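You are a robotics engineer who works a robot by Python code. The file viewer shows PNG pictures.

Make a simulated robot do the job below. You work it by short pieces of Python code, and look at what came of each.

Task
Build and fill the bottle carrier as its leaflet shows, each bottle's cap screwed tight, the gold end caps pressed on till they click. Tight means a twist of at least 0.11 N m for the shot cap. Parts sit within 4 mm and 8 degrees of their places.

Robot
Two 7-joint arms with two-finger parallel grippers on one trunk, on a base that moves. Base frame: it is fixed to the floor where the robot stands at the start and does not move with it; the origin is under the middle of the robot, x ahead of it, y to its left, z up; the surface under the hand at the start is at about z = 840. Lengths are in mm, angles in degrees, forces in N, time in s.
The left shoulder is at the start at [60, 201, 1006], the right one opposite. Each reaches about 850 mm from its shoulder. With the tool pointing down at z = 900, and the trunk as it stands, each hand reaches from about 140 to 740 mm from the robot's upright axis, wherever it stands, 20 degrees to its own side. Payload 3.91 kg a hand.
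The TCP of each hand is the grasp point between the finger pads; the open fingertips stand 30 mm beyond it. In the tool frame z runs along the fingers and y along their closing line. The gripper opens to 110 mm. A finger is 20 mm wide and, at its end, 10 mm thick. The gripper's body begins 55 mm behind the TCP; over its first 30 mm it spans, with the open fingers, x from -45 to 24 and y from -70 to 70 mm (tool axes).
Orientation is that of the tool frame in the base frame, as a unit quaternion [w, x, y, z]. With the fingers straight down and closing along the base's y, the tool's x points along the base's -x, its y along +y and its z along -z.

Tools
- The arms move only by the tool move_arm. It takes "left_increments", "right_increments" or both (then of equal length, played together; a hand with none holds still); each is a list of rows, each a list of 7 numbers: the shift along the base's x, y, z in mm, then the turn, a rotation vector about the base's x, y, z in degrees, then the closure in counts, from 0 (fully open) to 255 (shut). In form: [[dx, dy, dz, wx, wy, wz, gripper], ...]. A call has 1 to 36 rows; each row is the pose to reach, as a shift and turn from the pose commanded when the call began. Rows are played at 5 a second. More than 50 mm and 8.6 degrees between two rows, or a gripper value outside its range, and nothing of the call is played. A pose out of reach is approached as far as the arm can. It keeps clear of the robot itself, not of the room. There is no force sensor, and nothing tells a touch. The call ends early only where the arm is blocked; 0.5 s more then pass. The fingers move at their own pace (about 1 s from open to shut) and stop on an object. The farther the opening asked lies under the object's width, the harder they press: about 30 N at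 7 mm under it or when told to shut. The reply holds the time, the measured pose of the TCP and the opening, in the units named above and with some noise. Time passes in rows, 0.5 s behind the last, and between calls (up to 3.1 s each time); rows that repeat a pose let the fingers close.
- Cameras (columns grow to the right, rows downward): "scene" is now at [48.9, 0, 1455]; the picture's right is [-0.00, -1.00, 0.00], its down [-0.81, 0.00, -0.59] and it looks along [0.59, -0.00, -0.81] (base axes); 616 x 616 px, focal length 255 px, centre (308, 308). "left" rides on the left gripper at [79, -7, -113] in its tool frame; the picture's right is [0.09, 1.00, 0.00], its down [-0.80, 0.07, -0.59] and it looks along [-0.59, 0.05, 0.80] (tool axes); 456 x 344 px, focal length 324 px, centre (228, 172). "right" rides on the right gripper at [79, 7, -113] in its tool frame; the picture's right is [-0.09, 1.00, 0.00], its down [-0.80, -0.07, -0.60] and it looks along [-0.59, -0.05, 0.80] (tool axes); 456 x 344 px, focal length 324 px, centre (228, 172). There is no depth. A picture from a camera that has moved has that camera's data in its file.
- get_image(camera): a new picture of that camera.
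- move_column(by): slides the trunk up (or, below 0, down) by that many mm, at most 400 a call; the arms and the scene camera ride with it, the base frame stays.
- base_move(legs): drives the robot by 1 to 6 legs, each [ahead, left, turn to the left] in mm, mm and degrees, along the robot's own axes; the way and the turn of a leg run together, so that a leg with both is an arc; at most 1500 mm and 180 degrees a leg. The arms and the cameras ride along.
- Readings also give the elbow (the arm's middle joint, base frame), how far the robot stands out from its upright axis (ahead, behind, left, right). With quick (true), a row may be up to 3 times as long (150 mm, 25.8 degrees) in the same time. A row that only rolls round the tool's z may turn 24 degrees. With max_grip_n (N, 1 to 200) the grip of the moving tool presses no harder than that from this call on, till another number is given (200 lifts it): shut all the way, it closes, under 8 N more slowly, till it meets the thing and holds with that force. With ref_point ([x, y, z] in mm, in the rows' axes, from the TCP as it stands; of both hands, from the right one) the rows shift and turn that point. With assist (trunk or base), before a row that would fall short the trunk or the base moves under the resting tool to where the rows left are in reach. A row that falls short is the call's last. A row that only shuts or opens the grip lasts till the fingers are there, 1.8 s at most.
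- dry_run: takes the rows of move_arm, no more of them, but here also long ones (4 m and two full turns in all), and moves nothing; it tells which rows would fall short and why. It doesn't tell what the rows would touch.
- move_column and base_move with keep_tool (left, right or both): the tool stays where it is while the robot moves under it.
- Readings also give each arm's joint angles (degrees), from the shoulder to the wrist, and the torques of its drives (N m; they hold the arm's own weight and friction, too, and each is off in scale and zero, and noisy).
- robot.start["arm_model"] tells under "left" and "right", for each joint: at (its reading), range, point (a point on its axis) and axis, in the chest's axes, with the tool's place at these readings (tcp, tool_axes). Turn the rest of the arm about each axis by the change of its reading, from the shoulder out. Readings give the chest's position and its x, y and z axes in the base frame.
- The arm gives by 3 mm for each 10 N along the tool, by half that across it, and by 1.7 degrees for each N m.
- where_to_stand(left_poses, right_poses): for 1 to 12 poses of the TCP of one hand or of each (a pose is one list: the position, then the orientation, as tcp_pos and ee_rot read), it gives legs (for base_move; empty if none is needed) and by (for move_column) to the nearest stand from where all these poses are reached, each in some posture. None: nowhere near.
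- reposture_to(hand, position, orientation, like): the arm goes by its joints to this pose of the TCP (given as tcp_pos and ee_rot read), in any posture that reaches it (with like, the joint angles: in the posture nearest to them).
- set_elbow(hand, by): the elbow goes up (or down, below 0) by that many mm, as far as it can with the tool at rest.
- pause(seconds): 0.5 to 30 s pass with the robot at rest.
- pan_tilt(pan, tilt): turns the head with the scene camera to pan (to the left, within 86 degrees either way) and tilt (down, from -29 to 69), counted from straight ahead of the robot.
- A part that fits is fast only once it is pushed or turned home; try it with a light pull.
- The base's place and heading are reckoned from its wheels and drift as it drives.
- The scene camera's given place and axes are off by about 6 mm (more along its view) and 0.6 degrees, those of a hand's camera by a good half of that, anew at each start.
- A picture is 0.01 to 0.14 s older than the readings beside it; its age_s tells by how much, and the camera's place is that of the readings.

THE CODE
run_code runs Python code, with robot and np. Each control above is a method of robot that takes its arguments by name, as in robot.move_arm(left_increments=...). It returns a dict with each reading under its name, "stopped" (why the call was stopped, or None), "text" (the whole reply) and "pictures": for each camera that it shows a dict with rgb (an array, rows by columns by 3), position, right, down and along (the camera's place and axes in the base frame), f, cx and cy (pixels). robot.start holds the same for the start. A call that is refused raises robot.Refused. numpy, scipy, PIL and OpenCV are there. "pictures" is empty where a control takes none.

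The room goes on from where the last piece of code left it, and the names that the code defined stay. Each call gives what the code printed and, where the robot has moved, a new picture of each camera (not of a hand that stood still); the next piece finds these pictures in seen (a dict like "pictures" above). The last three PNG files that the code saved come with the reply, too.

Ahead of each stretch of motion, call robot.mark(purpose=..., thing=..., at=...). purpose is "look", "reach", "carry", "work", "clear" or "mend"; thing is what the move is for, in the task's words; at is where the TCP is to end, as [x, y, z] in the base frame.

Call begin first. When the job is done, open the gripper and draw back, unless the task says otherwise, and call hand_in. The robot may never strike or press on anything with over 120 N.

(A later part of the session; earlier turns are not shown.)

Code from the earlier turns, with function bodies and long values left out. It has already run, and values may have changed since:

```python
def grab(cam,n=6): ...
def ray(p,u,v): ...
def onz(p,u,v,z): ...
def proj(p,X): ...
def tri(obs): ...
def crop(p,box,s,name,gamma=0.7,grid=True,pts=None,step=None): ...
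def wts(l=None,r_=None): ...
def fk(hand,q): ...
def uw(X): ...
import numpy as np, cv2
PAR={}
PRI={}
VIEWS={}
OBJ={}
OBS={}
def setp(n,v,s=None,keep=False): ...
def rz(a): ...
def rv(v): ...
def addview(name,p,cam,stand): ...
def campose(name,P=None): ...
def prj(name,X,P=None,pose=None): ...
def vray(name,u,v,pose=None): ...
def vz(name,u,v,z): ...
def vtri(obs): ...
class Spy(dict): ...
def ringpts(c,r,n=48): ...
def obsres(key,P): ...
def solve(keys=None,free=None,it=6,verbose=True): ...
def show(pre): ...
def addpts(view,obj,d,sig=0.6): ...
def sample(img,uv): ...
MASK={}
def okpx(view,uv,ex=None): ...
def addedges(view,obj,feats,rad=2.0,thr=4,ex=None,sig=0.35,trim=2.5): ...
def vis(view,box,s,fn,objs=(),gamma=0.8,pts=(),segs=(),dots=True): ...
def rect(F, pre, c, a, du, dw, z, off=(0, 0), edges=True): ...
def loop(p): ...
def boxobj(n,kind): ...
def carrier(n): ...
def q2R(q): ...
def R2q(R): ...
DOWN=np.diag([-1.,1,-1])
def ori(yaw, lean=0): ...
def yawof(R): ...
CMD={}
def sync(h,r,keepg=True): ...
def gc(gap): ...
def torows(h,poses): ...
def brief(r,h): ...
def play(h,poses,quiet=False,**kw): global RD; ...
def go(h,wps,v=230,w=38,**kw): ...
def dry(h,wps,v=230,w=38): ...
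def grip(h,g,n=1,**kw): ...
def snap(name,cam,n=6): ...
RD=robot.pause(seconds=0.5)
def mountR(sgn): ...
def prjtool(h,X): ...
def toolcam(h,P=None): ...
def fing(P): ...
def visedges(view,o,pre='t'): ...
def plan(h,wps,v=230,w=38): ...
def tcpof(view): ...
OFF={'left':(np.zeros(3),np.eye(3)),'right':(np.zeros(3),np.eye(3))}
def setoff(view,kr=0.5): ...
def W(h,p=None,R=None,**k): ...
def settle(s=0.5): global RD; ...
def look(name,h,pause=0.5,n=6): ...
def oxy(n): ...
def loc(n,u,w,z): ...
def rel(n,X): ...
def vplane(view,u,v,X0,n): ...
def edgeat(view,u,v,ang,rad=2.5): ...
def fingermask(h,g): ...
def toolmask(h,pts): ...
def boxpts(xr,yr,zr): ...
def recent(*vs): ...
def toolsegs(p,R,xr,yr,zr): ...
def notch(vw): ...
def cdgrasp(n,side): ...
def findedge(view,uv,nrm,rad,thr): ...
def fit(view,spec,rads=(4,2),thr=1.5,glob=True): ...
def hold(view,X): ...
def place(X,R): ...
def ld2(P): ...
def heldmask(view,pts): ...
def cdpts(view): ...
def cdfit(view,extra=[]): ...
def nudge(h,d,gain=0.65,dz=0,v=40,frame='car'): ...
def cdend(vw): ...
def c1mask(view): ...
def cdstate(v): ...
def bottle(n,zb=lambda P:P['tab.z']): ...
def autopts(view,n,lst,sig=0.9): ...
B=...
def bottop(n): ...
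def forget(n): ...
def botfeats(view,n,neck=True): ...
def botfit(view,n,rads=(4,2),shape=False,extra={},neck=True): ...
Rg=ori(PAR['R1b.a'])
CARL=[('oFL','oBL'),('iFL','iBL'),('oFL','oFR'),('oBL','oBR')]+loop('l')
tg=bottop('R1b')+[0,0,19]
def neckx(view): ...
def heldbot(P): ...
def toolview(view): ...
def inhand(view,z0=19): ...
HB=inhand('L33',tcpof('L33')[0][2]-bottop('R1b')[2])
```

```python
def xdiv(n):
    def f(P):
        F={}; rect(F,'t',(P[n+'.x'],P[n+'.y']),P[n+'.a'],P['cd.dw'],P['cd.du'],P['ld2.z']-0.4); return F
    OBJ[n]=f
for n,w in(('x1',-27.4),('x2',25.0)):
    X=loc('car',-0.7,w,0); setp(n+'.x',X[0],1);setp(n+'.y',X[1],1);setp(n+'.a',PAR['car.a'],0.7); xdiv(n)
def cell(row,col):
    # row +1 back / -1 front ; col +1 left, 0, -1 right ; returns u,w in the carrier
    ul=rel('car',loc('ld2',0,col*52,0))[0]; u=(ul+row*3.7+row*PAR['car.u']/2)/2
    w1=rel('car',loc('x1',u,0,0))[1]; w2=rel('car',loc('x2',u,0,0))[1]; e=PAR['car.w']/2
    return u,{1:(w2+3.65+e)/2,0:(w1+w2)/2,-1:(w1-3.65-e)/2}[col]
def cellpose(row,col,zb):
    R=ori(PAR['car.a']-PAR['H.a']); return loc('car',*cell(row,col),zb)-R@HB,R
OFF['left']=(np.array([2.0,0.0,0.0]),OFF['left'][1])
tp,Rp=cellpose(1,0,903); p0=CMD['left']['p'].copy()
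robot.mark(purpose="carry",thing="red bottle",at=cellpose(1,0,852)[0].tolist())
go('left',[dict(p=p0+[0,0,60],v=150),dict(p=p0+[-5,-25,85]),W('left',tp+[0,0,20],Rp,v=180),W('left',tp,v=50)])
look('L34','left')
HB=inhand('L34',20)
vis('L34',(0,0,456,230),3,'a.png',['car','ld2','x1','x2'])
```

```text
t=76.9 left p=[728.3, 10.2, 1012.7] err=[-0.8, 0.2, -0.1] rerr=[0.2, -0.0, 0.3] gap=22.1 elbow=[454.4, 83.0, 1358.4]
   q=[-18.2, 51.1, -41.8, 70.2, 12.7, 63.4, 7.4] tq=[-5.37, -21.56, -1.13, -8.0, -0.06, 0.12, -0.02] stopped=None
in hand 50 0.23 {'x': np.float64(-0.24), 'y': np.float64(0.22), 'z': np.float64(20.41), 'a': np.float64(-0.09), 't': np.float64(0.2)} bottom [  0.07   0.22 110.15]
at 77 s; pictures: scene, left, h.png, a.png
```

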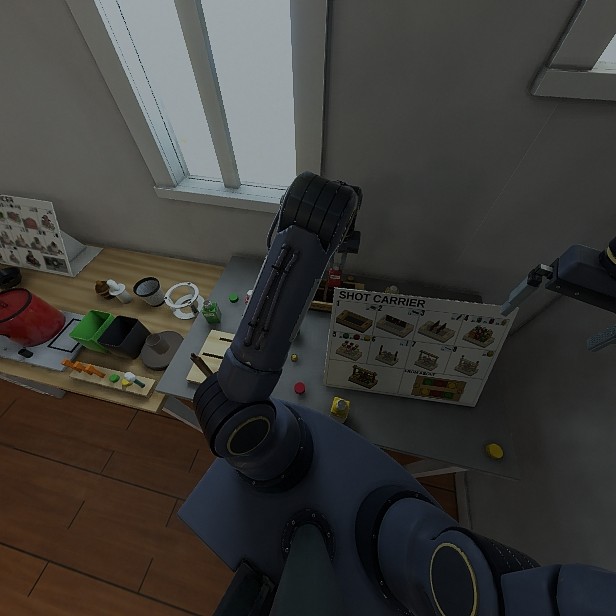

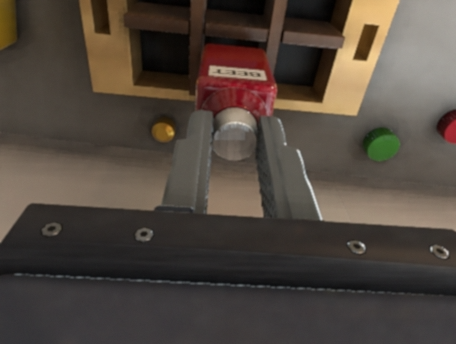

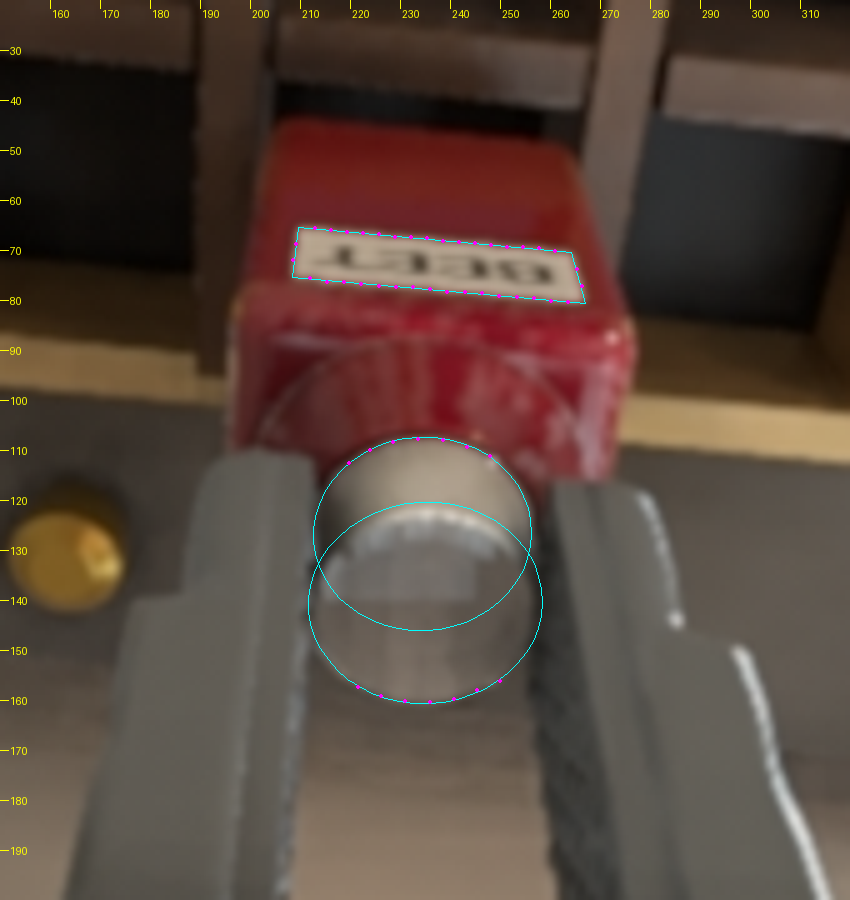

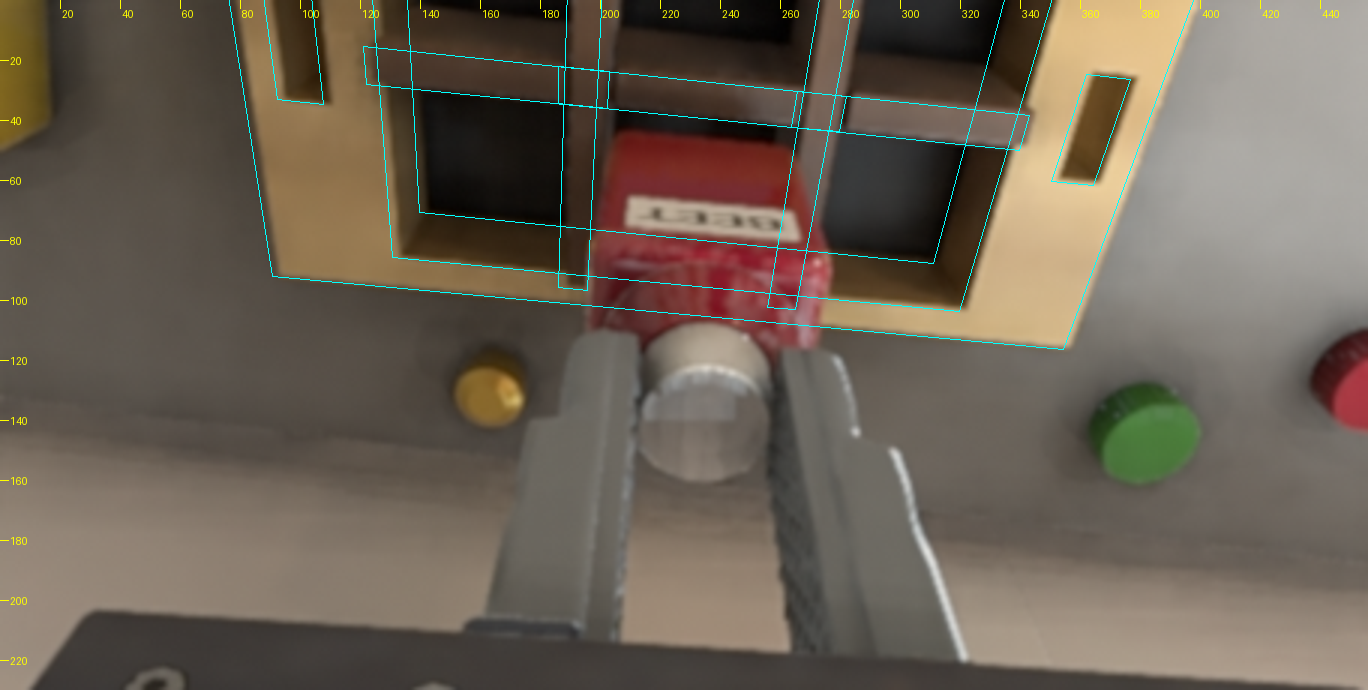

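```python
INCAR=[]
def botmask(view,c,a,zb,m=0.8):
    s=PAR['bot.s']/2+m; out=[]
    for pts in(boxpts((-s,s),(-s,s),(0,67)),list(ringpts([0,0,66],19,12))+list(ringpts([0,0,77],12,12)),list(ringpts([0,0,76],12,12))+list(ringpts([0,0,91],12,12))):
        out.append(heldmask(view,np.array([c[0],c[1],zb])+np.array(pts)@rz(a).T))
    return out
CAROUT=loop('o')+[('iFR','iBR'),('iFL','iBL'),('iBR','iBL'),('iFL','iFR')]+loop('l')+loop('r')
def carmasks(view,held=True):
    M=[]
    for n in INCAR: M+=botmask(view,oxy(n),PAR[n+'.a'],PAR['car.zf'],1.5)
    if held:
        p,R=tcpof(view); X=p+R@HB; M+=botmask(view,X,yawof(R)+PAR['H.a'],X[2],1.0)
    return M
def carfit(view,held=True,div=True,rads=(4,2),ex=[]):
    for rad in rads:
        M=carmasks(view,held)+ex
        dm=[heldmask(view,[loc('ld2',u,w,z) for u in(-4,4) for w in(-74,74) for z in(885,898)])]+[heldmask(view,[loc(n,u,w,z) for u in(-48,48) for w in(-4,4) for z in(885,898)]) for n in('x1','x2')]
        addedges(view,'car',CAROUT,rad=rad,thr=1.5,ex=M+dm)
        solve([(view,'car','e')],free=lambda n:n.startswith(f'v.{view}.'),it=4,verbose=False)
    if div:
        for n in('x1','x2'): addedges(view,n,[[('tFL','tBL'),0,0.42],[('tFL','tBL'),0.56,1],[('tFR','tBR'),0,0.42],[('tFR','tBR'),0.56,1]],rad=1.8,thr=1.5,ex=M)
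        addedges(view,'ld2',[[('tBR','tBL'),0,0.28],[('tBR','tBL'),0.37,0.63],[('tBR','tBL'),0.72,1],('tFR','tBR'),('tFL','tBL')],rad=1.8,thr=1.5,ex=M)
        solve([k for k in OBS if k[1] in('x1','x2','ld2') and k[0][0] in 'LR' and int(k[0][1:])>=25],free=lambda n:n.split('.')[0] in('x1','x2','ld2') and n!='ld2.z',it=4,verbose=False)
    r=obsres((view,'car','e'),PAR); print(view,'car',len(r),np.median(np.abs(r)).round(2),'view adj',np.round([PAR[f'v.{view}.{i}'] for i in range(6)],2)); setoff(view)
def botstate(view,row,col):
    p,R=tcpof(view); X=rel('car',p+R@HB); c=cell(row,col); print('bottom',X,'cell',np.round(c,2),'yaw err',round(yawof(R)+PAR['H.a']-PAR['car.a'],2)); return np.array(c)-X[:2],X[2]
carfit('L34'); e,z=botstate('L34',1,0)
for n in('x1','x2','ld2'): print(n,rel('car',loc(n,0,0,0)),PAR[n+'.a']-PAR['car.a'])
vis('L34',(70,0,400,130),4,'a.png',['car','ld2','x1','x2'])
```

```text
L34 car 109 0.19 view adj [-0.02 -0.14  0.08 -1.11  0.45 -0.39]
L34 tcp [ 727.7   10.2 1012.2] yaw -7.92 cmd-act [ 1.43 -0.19  0.61] [-0.13  0.2  -0.16]
bottom [ 26.67  -0.48 902.03] cell [25.67 -1.  ] yaw err 0.52
x1 [ -0.7  -27.69   0.  ] 0.16446413345160948
x2 [-0.7  25.45  0.  ] 0.3634838161592491
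ld2 [-0.72 -0.74  0.  ] 0.44049893254745776
at 77 s; pictures: a.png
```

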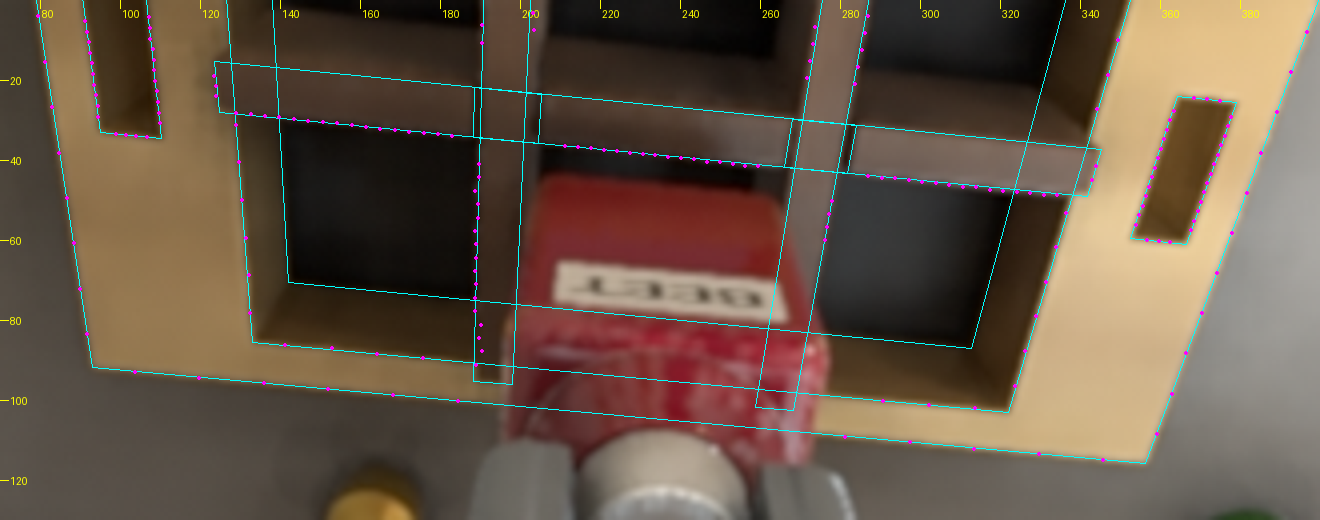

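```python
NV=[34]
def nv(h='left'): NV[0]+=1; return ('L' if h=='left' else 'R')+str(NV[0])
def lowerbottle(row,col,e,z):
    go('left',nudge('left',e,gain=0.7,dz=880-z,v=35))
    v=look(nv(),'left',pause=0); carfit(v,div=False); e,z=botstate(v,row,col)
    if z>883: print('caught?'); return False
    go('left',nudge('left',e,gain=0.5,dz=850-z,v=50))
    v=look(nv(),'left',pause=0); carfit(v,div=False); e,z=botstate(v,row,col)
    return v
v=lowerbottle(1,0,e,z); inhand(v,20)
```

```text
t=78.7 left p=[727.7, 9.0, 990.4] err=[-0.7, -0.7, -0.4] rerr=[0.2, -0.2, 0.3] gap=22.1 elbow=[462.0, 81.4, 1350.6]
   q=[-17.2, 52.7, -40.9, 71.3, 13.2, 60.6, 7.1] tq=[-5.63, -21.14, -1.15, -8.12, -0.04, 0.08, 0.01] stopped=None
L35 car 123 0.14 view adj [ 0.03 -0.03  0.01 -0.44 -0.74  0.14]
L35 tcp [727.2   9.7 990.8] yaw -7.95 cmd-act [ 1.24  0.05 -0.02] [-0.1   0.08 -0.13]
bottom [ 25.98  -1.16 880.63] cell [25.67 -1.  ] yaw err 0.49
t=79.9 left p=[727.4, 10.2, 964.5] err=[-0.9, 0.4, 4.4] rerr=[0.2, -0.2, 0.2] gap=22.1 elbow=[469.4, 78.2, 1338.8]
   q=[-15.5, 55.0, -39.7, 72.1, 13.9, 57.1, 6.6] tq=[-4.76, -17.78, -0.57, -5.74, 0.06, 0.01, -0.03] stopped=None
L36 car 137 0.12 view adj [-0.03 -0.01  0.02 -0.12  0.69 -0.41]
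L36 tcp [727.1   9.8 963.1] yaw -7.93 cmd-act [ 1.14 -0.02 -2.94] [-0.08  0.15 -0.14]
bottom [ 26.05  -1.01 852.92] cell [25.67 -1.  ] yaw err 0.51
in hand 50 0.16 {'x': np.float64(-0.18), 'y': np.float64(0.2), 'z': np.float64(20.27), 'a': np.float64(-0.16), 't': np.float64(0.17)} bottom [  0.08   0.2  110.01]
at 80 s; pictures: scene, left, h.png
```

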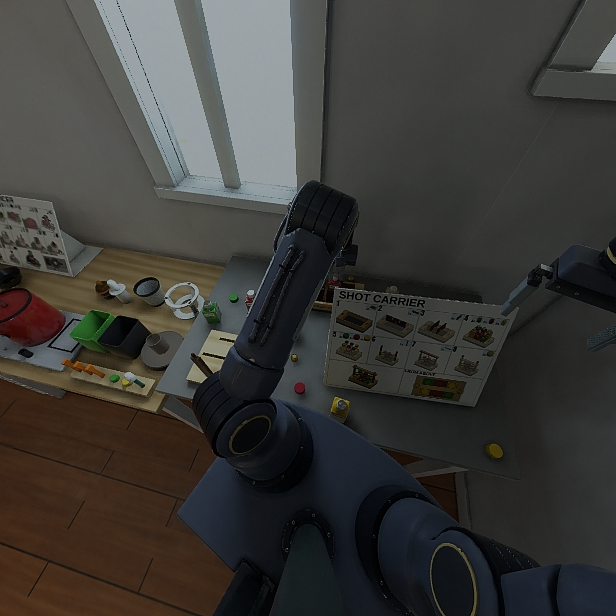

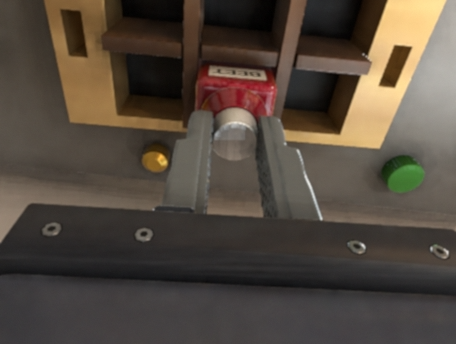

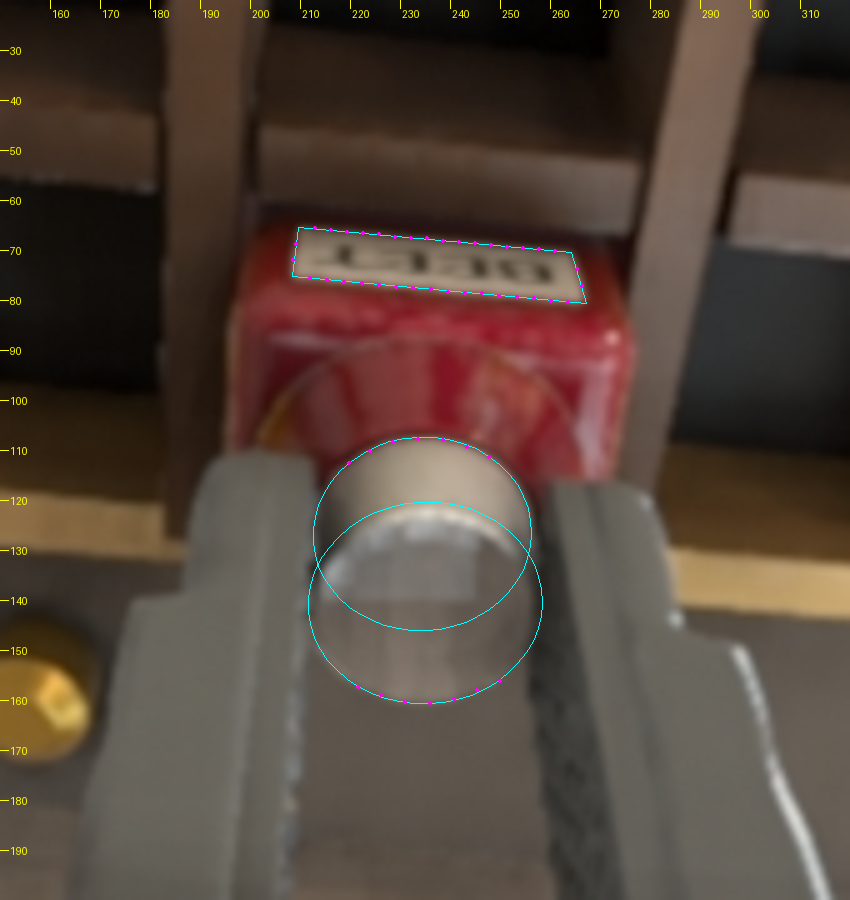

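```python
from scipy.spatial import cKDTree
Zs=rz(PAR['s.0.a'])
LEAF=[vtri([('S0',288,221.3),('S1',291,262),('S2',319,286.5),('L3',181,74.5)])[0],vtri([('S0',482,233),('S1',455,272),('R1',26,163),('R3',222,209.5)])[0],vz('S0',445,351,840.),vz('S0',287,338,840.)]
print(np.array(LEAF))
def quad(a,b,c,d,st=6):
    a,b,c,d=map(np.array,(a,b,c,d)); n=int(np.linalg.norm(b-a)/st)+2;m=int(np.linalg.norm(d-a)/st)+2
    s,t=np.meshgrid(np.linspace(0,1,n),np.linspace(0,1,m)); s=s.reshape(-1,1);t=t.reshape(-1,1)
    return (a*(1-s)+b*s)*(1-t)+(d*(1-s)+c*s)*t
sill=vtri([('S0',279,154.5),('S1',282.3,195),('S2',304,210)])[0]; wall=vtri([('S0',283.2,164),('S1',285.7,200.5),('S2',306,215.5)])[0]
tb=[vz('R2',24,161,839.),vz('L2',263,213,839.)]; ew=(tb[1]-tb[0]);ew/=np.linalg.norm(ew); eu=np.array([ew[1],-ew[0],0]); print('sill',sill,'wall',wall,'ew',ew,'table back',(tb[0]-wall)@eu,'sill',(sill-wall)@eu)
Zv=np.array([0,0,1.]); w0=wall*[1,1,0]; s0=sill*[1,1,0]
OBST={'leaf':quad(*LEAF),'wall':quad(w0-700*ew+840*Zv,w0+400*ew+840*Zv,w0+400*ew+1450*Zv,w0-700*ew+1450*Zv,8),
 'sill':np.vstack([quad(s0+1075*Zv,s0+400*ew+1075*Zv,s0+400*ew+1120*Zv,s0+1120*Zv),quad(s0+8*eu+1120*Zv,s0+8*eu+400*ew+1120*Zv,s0+8*eu+400*ew+1450*Zv,s0+8*eu+1450*Zv,8)])}
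def postcloud(X): return np.array([[X[0],X[1],z] for z in range(860,1003,4)])
OBST['p1']=postcloud(oxy('p1'));OBST['p2']=postcloud(oxy('p2'))
def boxcloud(xr,yr,zr,st=8):
    g=[np.linspace(*r,int(abs(r[1]-r[0])/st)+2) for r in(xr,yr,zr)]; P=np.stack(np.meshgrid(*g),-1).reshape(-1,3)
    return P[np.any([(P[:,i]==g[i][0])|(P[:,i]==g[i][-1]) for i in range(3)],0)]
HAND=np.vstack([boxcloud((-45,24),(-70,70),(-55,-85)),boxcloud((-52,28),(-66,66),(-85,-125)),boxcloud((68,112),(-32,32),(-100,-145)),boxcloud((28,80),(-15,15),(-120,-140))]+[ringpts([0,0,z],52,24) for z in range(-125,-265,-10)])
def clearance(poses,extra=None,skip=()):
    H=HAND if extra is None else np.vstack([HAND,extra]); out={}
    for k,C in OBST.items():
        if k in skip: continue
        T=cKDTree(C); d=[T.query(H@R.T+p)[0].min() for p,R,g in poses]; out[k]=(round(min(d)),int(np.argmin(d)))
    print('clearance',out); return min(v[0] for v in out.values())
def safego(h,wps,minc=18,v=230,w=38,extra=None,skip=(),**kw):
    ps=plan(h,wps,v,w); assert clearance(ps,extra,skip)>=minc,'too close'
    for i in [0]:
        k=int(np.ceil(len(ps)/36)); t=robot.dry_run(**{h+'_increments':torows(h,ps[::-1][::k][::-1])})['text']; assert 'every row is in reach' in t,t
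    return play(h,ps,**kw)
def placed(n,view):
    p,R=tcpof(view); X=p+R@HB; forget(n); setp(n+'.x',X[0],1);setp(n+'.y',X[1],1);setp(n+'.a',yawof(R)+PAR['H.a'],1); bottle(n,lambda P:P['car.zf']+0.8); INCAR.append(n)
def release(h,thing,gap,up=2):
    p0=CMD[h]['p'].copy(); robot.mark(purpose="clear",thing=thing,at=(p0+[0,0,45]).tolist())
    play(h,[(p0+[0,0,up],CMD[h]['R'],gc(gap))],quiet=True); return p0
def pickyaw(n,near): return near+(PAR[n+'.a']-near+45)%90-45
def alignbot(n,yaw): PAR[n+'.a']=yaw; PRI[n+'.a']=(yaw,3); forget(n); PRI[n+'.x']=(PAR[n+'.x'],1.5);PRI[n+'.y']=(PAR[n+'.y'],1.5)
placed('R1b',v)
p0=release('left','red bottle',44)
yw=pickyaw('G1',-40); alignbot('G1',yw); tg=bottop('G1')+[0,0,19]
robot.mark(purpose="reach",thing="green bottle",at=tg.tolist())
safego('left',[dict(p=p0+[0,0,35],v=150),dict(p=[660,115,1005],R=ori(-30),g=gc(50)),W('left',tg+[0,0,45],ori(yw)),W('left',tg+[0,0,22],v=70)])
v=look(nv(),'left'); botfit(v,'G1'); setoff(v); print(tcpof(v)[0]-bottop('G1'))
vis(v,(130,0,330,200),5,'a.png',['G1'],gamma=0.9)
```

```text
[[ 539.     34.3  1102.9 ]
 [ 487.5  -382.5  1105.8 ]
 [ 340.07 -369.57  840.  ]
 [ 387.35   49.14  840.  ]]
sill [ 849.1   67.7 1110.9] wall [ 886.6   60.5 1067.2] ew [0.2  0.98 0.  ] table back -35.17368308884204 sill -38.18407561201928
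clearance {'leaf': (38, 7), 'wall': (90, 0), 'sill': (60, 0), 'p1': (127, 9), 'p2': (178, 9)}
t=83.0 left p=[565.0, 154.5, 966.7] err=[-1.6, 2.1, -0.2] rerr=[-0.1, 0.1, 0.2] gap=49.8 elbow=[393.8, 201.9, 1432.0]
   q=[-16.4, 25.1, -39.6, 119.1, -5.3, 34.3, -31.6] tq=[-3.13, -10.07, 0.41, -4.95, 0.02, 0.09, -0.02] stopped=None
L37 G1 61 0.21 [565.82 152.7 ] -47.22
L37 tcp [565.1 153.3 967.6] yaw -47.09 cmd-act [ 1.52 -0.94 -0.75] [ 0.12 -0.01 -0.07]
[-0.74  0.6  38.81]
at 84 s; pictures: scene, left, a.png
```

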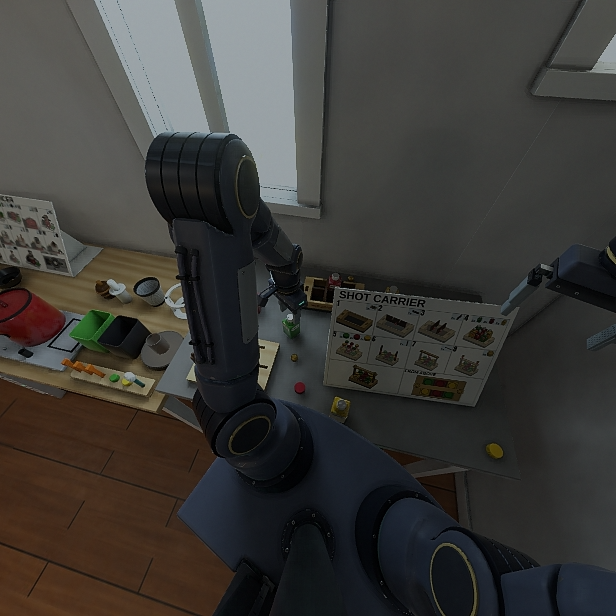

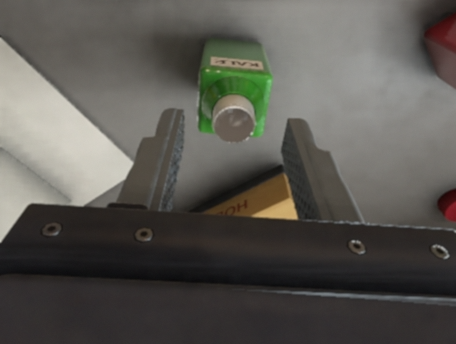

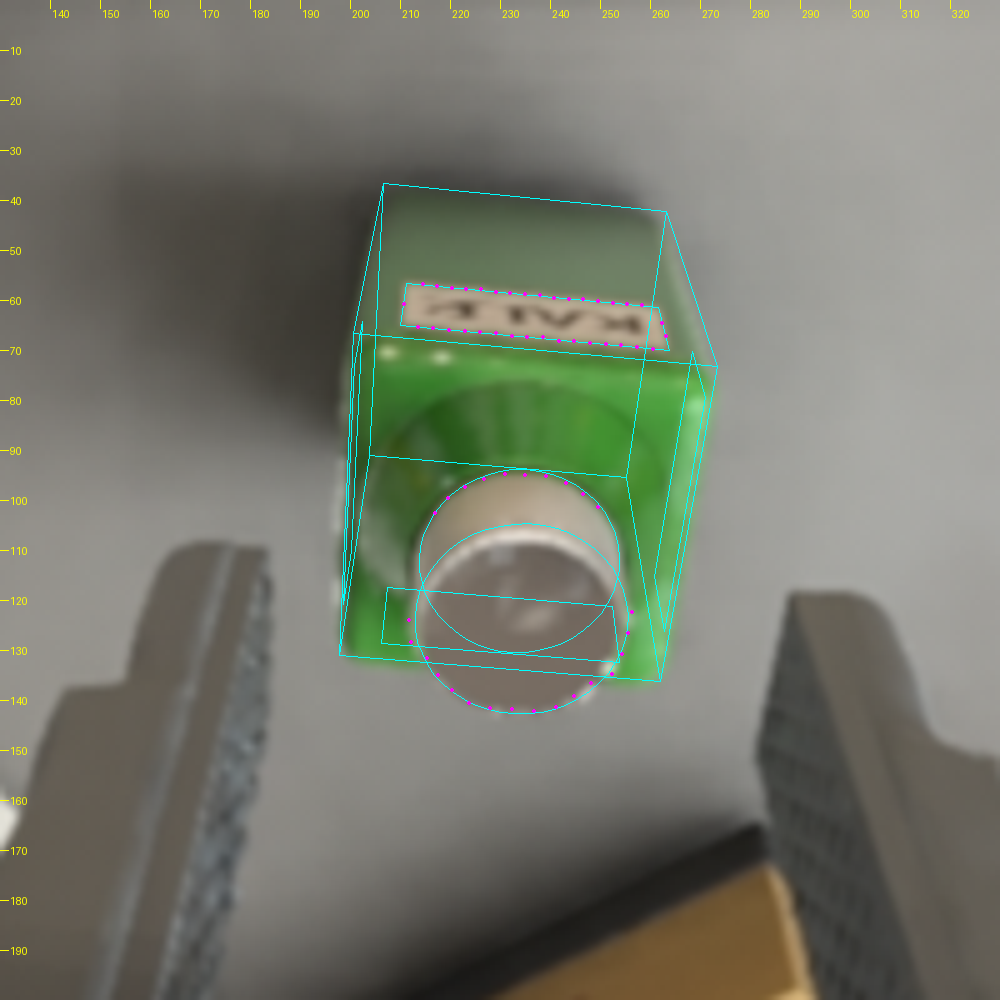

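```python
def graspbot(n,thing):
    global HB
    tg=bottop(n)+[0,0,19]
    go('left',[W('left',tg,ori(PAR[n+'.a']),v=50)],quiet=True)
    r=grip('left',255); assert 20<r['left_finger_gap']<24
    v=look(nv(),'left',pause=0); HB=inhand(v,tcpof(v)[0][2]-bottop(n)[2]); return CMD['left']['p'].copy()
def hovercell(row,col):
    global HB
    v=look(nv(),'left'); HB=inhand(v,PAR['H.z']); carfit(v); e,z=botstate(v,row,col); vis(v,(0,0,456,200),3,'a.png',['car','ld2','x1','x2']); return e,z
p0=graspbot('G1','green bottle')
OFF['left']=(np.array([1.5,-0.1,0.0]),OFF['left'][1])
tp,Rp=cellpose(1,1,903)
robot.mark(purpose="carry",thing="green bottle",at=cellpose(1,1,852)[0].tolist())
safego('left',[dict(p=p0+[0,0,45],v=150),dict(p=p0+[40,0,85]),W('left',tp+[0,12,25],Rp),W('left',tp,v=50)])
e,z=hovercell(1,1)
```

```text
t=85.9 left p=[565.5, 152.6, 948.0] err=[-1.8, 0.8, 0.9] rerr=[-0.1, -0.3, 0.3] gap=21.8 elbow=[409.8, 195.6, 1420.8]
   q=[-13.9, 28.2, -37.9, 119.7, -3.9, 30.1, -32.6] tq=[-3.65, -11.33, 0.37, -3.41, 0.03, 0.11, -0.03] stopped=None
in hand 50 0.2 {'x': np.float64(-0.4), 'y': np.float64(0.16), 'z': np.float64(19.45), 'a': np.float64(-0.13), 't': np.float64(0.11)} bottom [ -0.23   0.16 109.19]
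clearance {'leaf': (38, 1), 'wall': (93, 12), 'sill': (59, 12), 'p1': (122, 0), 'p2': (175, 0)}
t=88.9 left p=[736.9, 63.2, 1012.5] err=[0.8, 0.7, 0.3] rerr=[0.3, 0.2, -0.2] gap=21.8 elbow=[464.1, 113.7, 1363.6]
   q=[-13.5, 47.6, -41.2, 73.0, 10.9, 62.3, 1.8] tq=[-5.13, -20.37, -0.88, -7.59, -0.01, 0.06, -0.04] stopped=None
in hand 50 0.17 {'x': np.float64(-0.48), 'y': np.float64(0.13), 'z': np.float64(19.19), 'a': np.float64(0.02), 't': np.float64(0.52)} bottom [  0.34   0.13 108.93]
L39 car 91 0.17 view adj [-0.01 -0.07  0.02 -0.43  0.4  -0.8 ]
L39 tcp [ 735.4   62.1 1011.6] yaw -8.72 cmd-act [0.73 0.35 0.58] [-0.17 -0.29  0.23]
bottom [ 25.05  51.86 902.69] cell [25.47 51.97] yaw err -0.17
at 89 s; pictures: scene, left, h.png, a.png
```

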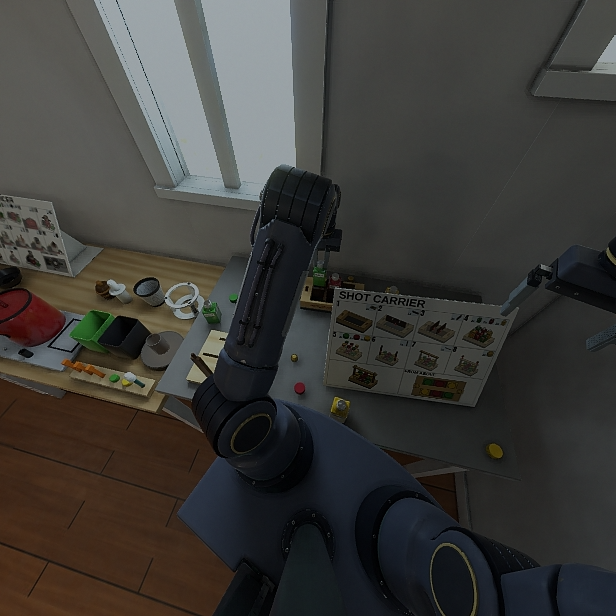

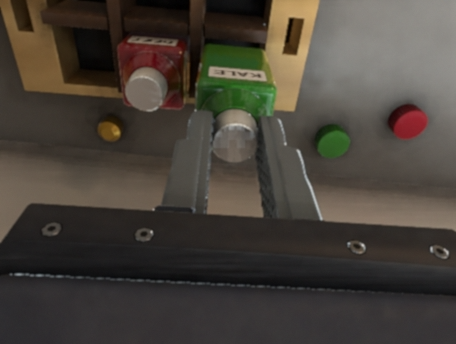

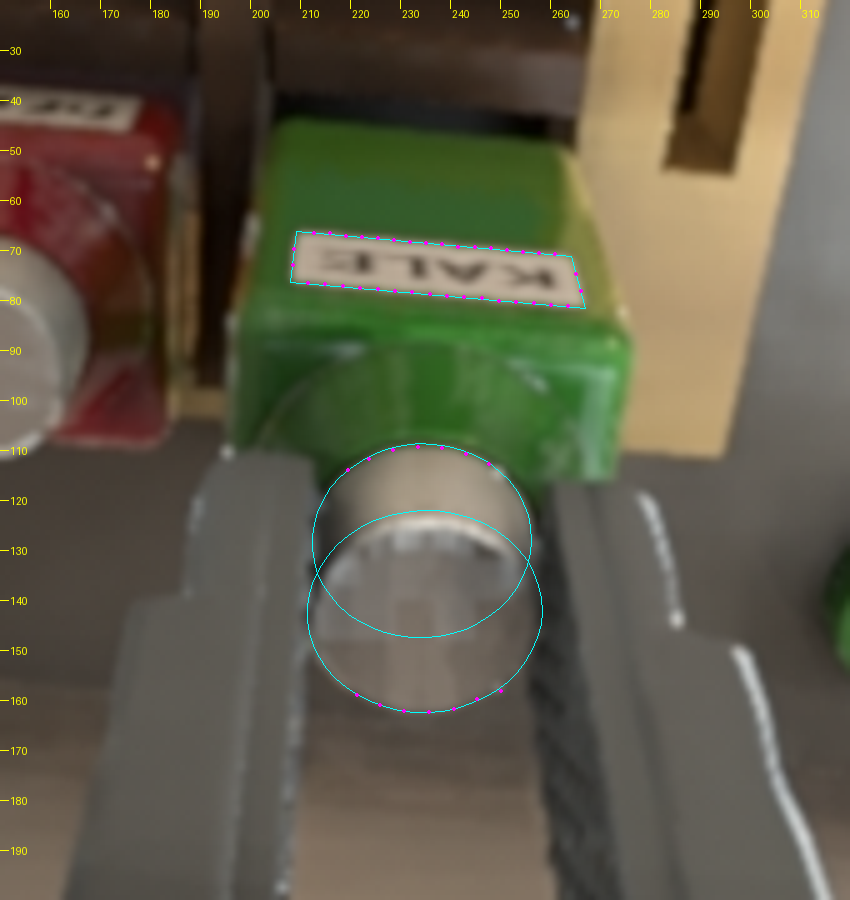

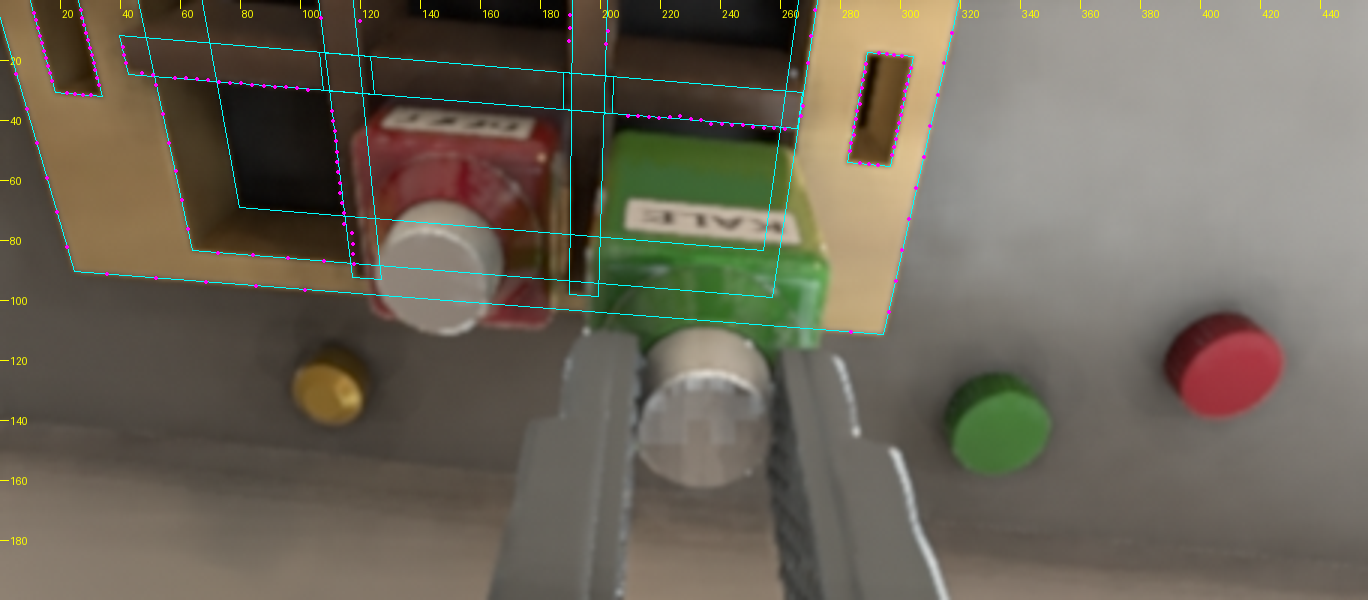

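```python
def lowerbottle(row,col,e,z):
    go('left',nudge('left',e,gain=0.7,dz=880-z,v=35),quiet=True)
    v=look(nv(),'left',pause=0); carfit(v,div=False); e,z=botstate(v,row,col)
    assert z<882.5,'caught?'
    go('left',nudge('left',e,gain=0.5,dz=850.5-z,v=50))
    v=look(nv(),'left',pause=0); carfit(v,div=False); e,z=botstate(v,row,col)
    assert z<854.5
    return v
def armclear(h,r=None):
    r=r or RD; E=np.array(r[h+'_elbow']); R=q2R(r[h+'_ee_rot']); Wp=np.array(r[h+'_tcp_pos'])-205*R[:,2]
    S=np.array(r['chest position'])+np.array(r['chest axes']).T@[58.7,201.3 if h=='left' else -201.3,0]
    T=cKDTree(OBST['leaf']); t=np.linspace(0,1,30)[:,None]
    print('arm axis to leaflet: upper',T.query(S+(E-S)*t)[0].min().round(),'fore',T.query(E+(Wp-E)*t)[0].min().round())
v=lowerbottle(1,1,e,z); placed('G1',v)
p0=release('left','green bottle',44)
yw=pickyaw('Y2',-10); alignbot('Y2',yw); tg=bottop('Y2')+[0,0,19]
OFF['left']=(np.array([1.8,0,0.0]),OFF['left'][1])
robot.mark(purpose="reach",thing="yellow bottle",at=tg.tolist())
safego('left',[dict(p=p0+[0,0,35],v=150),dict(p=p0+[-8,-30,50],g=gc(50)),W('left',tg+[0,0,55],ori(yw)),W('left',tg+[0,0,30],v=70)])
armclear('left')
v=look(nv(),'left'); vis(v,(0,0,456,220),3,'a.png',['Y2'],gamma=0.8)
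```

```text
L40 car 84 0.14 view adj [ 0.08  0.   -0.01  0.   -0.78 -0.78]
L40 tcp [735.1  61.8 989.5] yaw -8.74 cmd-act [ 1.25  0.73 -0.04] [-0.16 -0.19  0.25]
bottom [ 25.07  51.5  880.61] cell [25.47 51.97] yaw err -0.19
t=92.0 left p=[736.2, 62.2, 963.2] err=[-0.4, -0.5, 3.8] rerr=[0.1, -0.3, -0.3] gap=21.8 elbow=[477.1, 101.0, 1346.1]
   q=[-11.4, 52.0, -40.4, 75.1, 13.7, 55.6, 0.0] tq=[-4.95, -19.51, -1.33, -5.21, -0.15, 0.22, 0.02] stopped=None
L41 car 68 0.19 view adj [-0.   -0.09 -0.11 -1.26 -0.03 -0.15]
L41 tcp [734.5  61.4 961.6] yaw -8.77 cmd-act [ 2.08  1.34 -2.21] [-0.09  0.13  0.28]
bottom [ 25.16  50.97 852.67] cell [25.47 51.97] yaw err -0.22
clearance {'leaf': (58, 8), 'wall': (86, 9), 'sill': (58, 0), 'p1': (308, 0), 'p2': (358, 0)}
t=95.3 left p=[685.5, -179.6, 980.2] err=[-2.1, 1.9, 2.4] rerr=[-0.2, 0.2, 0.3] gap=49.8 elbow=[447.2, -2.5, 1288.3]
   q=[-24.9, 69.6, -34.7, 47.8, 13.6, 70.9, 15.8] tq=[-5.75, -24.62, -0.83, -8.41, -0.03, 0.07, -0.03] stopped=None
arm axis to leaflet: upper 202.0 fore 139.0
at 96 s; pictures: scene, left, a.png
```

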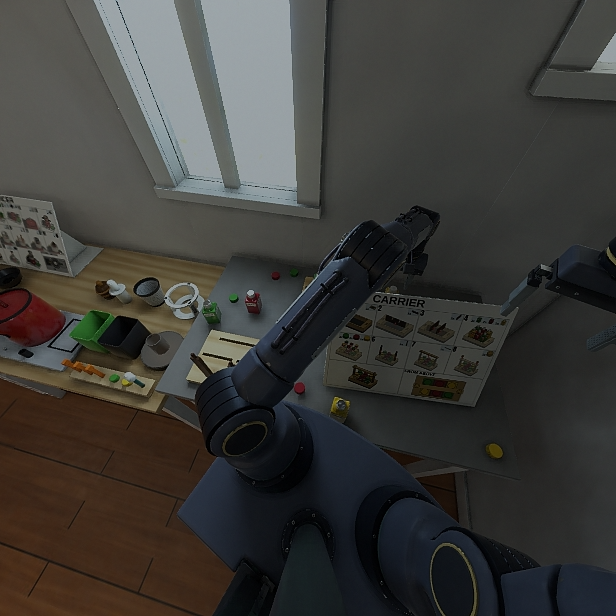

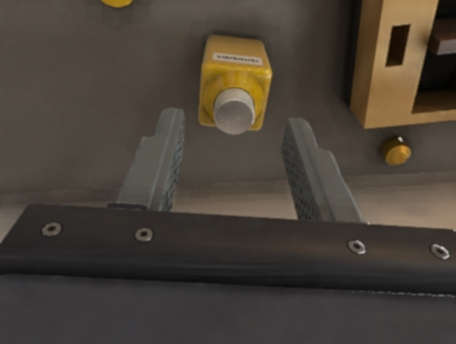

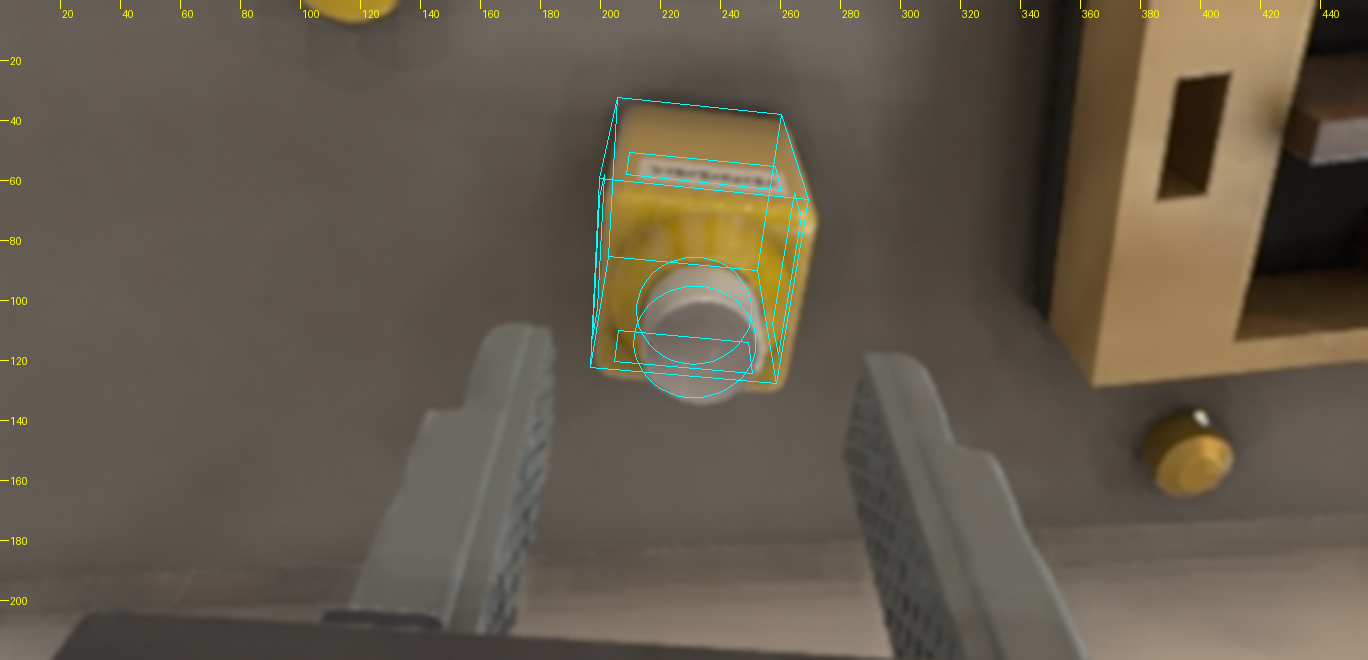

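```python
PRI['Y2.x']=(PAR['Y2.x'],4);PRI['Y2.y']=(PAR['Y2.y'],4)
autopts(v,'Y2',[('pc',234,117.3)])
solve([(v,'Y2','p')],free=lambda m:m in('Y2.x','Y2.y'),verbose=False); del OBS[(v,'Y2','p')]
botfit(v,'Y2',rads=(3,2),extra=dict(car=[('oFR','oBR'),('iFR','iBR'),('oBL','oBR')]+loop('r'))); setoff(v); print(tcpof(v)[0]-bottop('Y2'))
vis(v,(170,20,300,150),7,'b.png',['Y2'],gamma=0.8)
p0=graspbot('Y2','yellow bottle')
OFF['left']=(np.array([1.5,-0.1,0.0]),OFF['left'][1])
tp,Rp=cellpose(1,-1,903)
robot.mark(purpose="carry",thing="yellow bottle",at=cellpose(1,-1,852)[0].tolist())
safego('left',[dict(p=p0+[0,0,60],v=150),dict(p=p0+[5,25,85]),W('left',tp+[-2,-12,25],Rp),W('left',tp,v=50)])
e,z=hovercell(1,-1)
```

```text
L42 Y2 60 0.33 [ 686.99 -181.11] -21.58
L42 tcp [ 685.6 -181.   977.7] yaw -20.28 cmd-act [ 1.97 -0.43  0.17] [ 0.14 -0.17 -0.18]
[-1.4   0.06 48.83]
t=98.9 left p=[689.7, -181.4, 949.7] err=[0.7, 0.1, 1.7] rerr=[0.1, -0.0, 0.1] gap=22.1 elbow=[452.9, -8.3, 1273.9]
   q=[-23.8, 72.2, -34.0, 47.7, 13.3, 67.9, 14.6] tq=[-6.21, -25.56, -1.0, -8.08, -0.03, 0.2, 0.0] stopped=None
in hand 50 0.86 {'x': np.float64(0.71), 'y': np.float64(-0.01), 'z': np.float64(20.43), 'a': np.float64(-0.83), 't': np.float64(-0.27)} bottom [  0.28  -0.01 110.17]
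clearance {'leaf': (59, 0), 'wall': (84, 1), 'sill': (84, 9), 'p1': (376, 9), 'p2': (443, 9)}
t=101.2 left p=[721.0, -38.9, 1013.5] err=[-0.4, 2.4, 0.3] rerr=[0.2, -0.2, 0.1] gap=22.1 elbow=[454.2, 66.5, 1345.4]
   q=[-20.9, 54.5, -40.2, 65.7, 12.6, 65.8, 13.4] tq=[-5.6, -22.02, -0.99, -8.19, 0.01, 0.09, -0.04] stopped=None
in hand 50 0.26 {'x': np.float64(0.71), 'y': np.float64(0.29), 'z': np.float64(20.39), 'a': np.float64(0.21), 't': np.float64(0.18)} bottom [  0.99   0.29 110.13]
L44 car 83 0.24 view adj [ 0.01 -0.08  0.01  0.06 -0.17  0.78]
L44 tcp [ 719.6  -40.4 1014.6] yaw -7.62 cmd-act [ 1.88 -0.83 -1.46] [-0.07  0.1  -0.06]
bottom [ 25.01 -51.77 904.5 ] cell [ 25.87 -52.96] yaw err 1.12
at 102 s; pictures: scene, left, b.png, h.png, a.png
```

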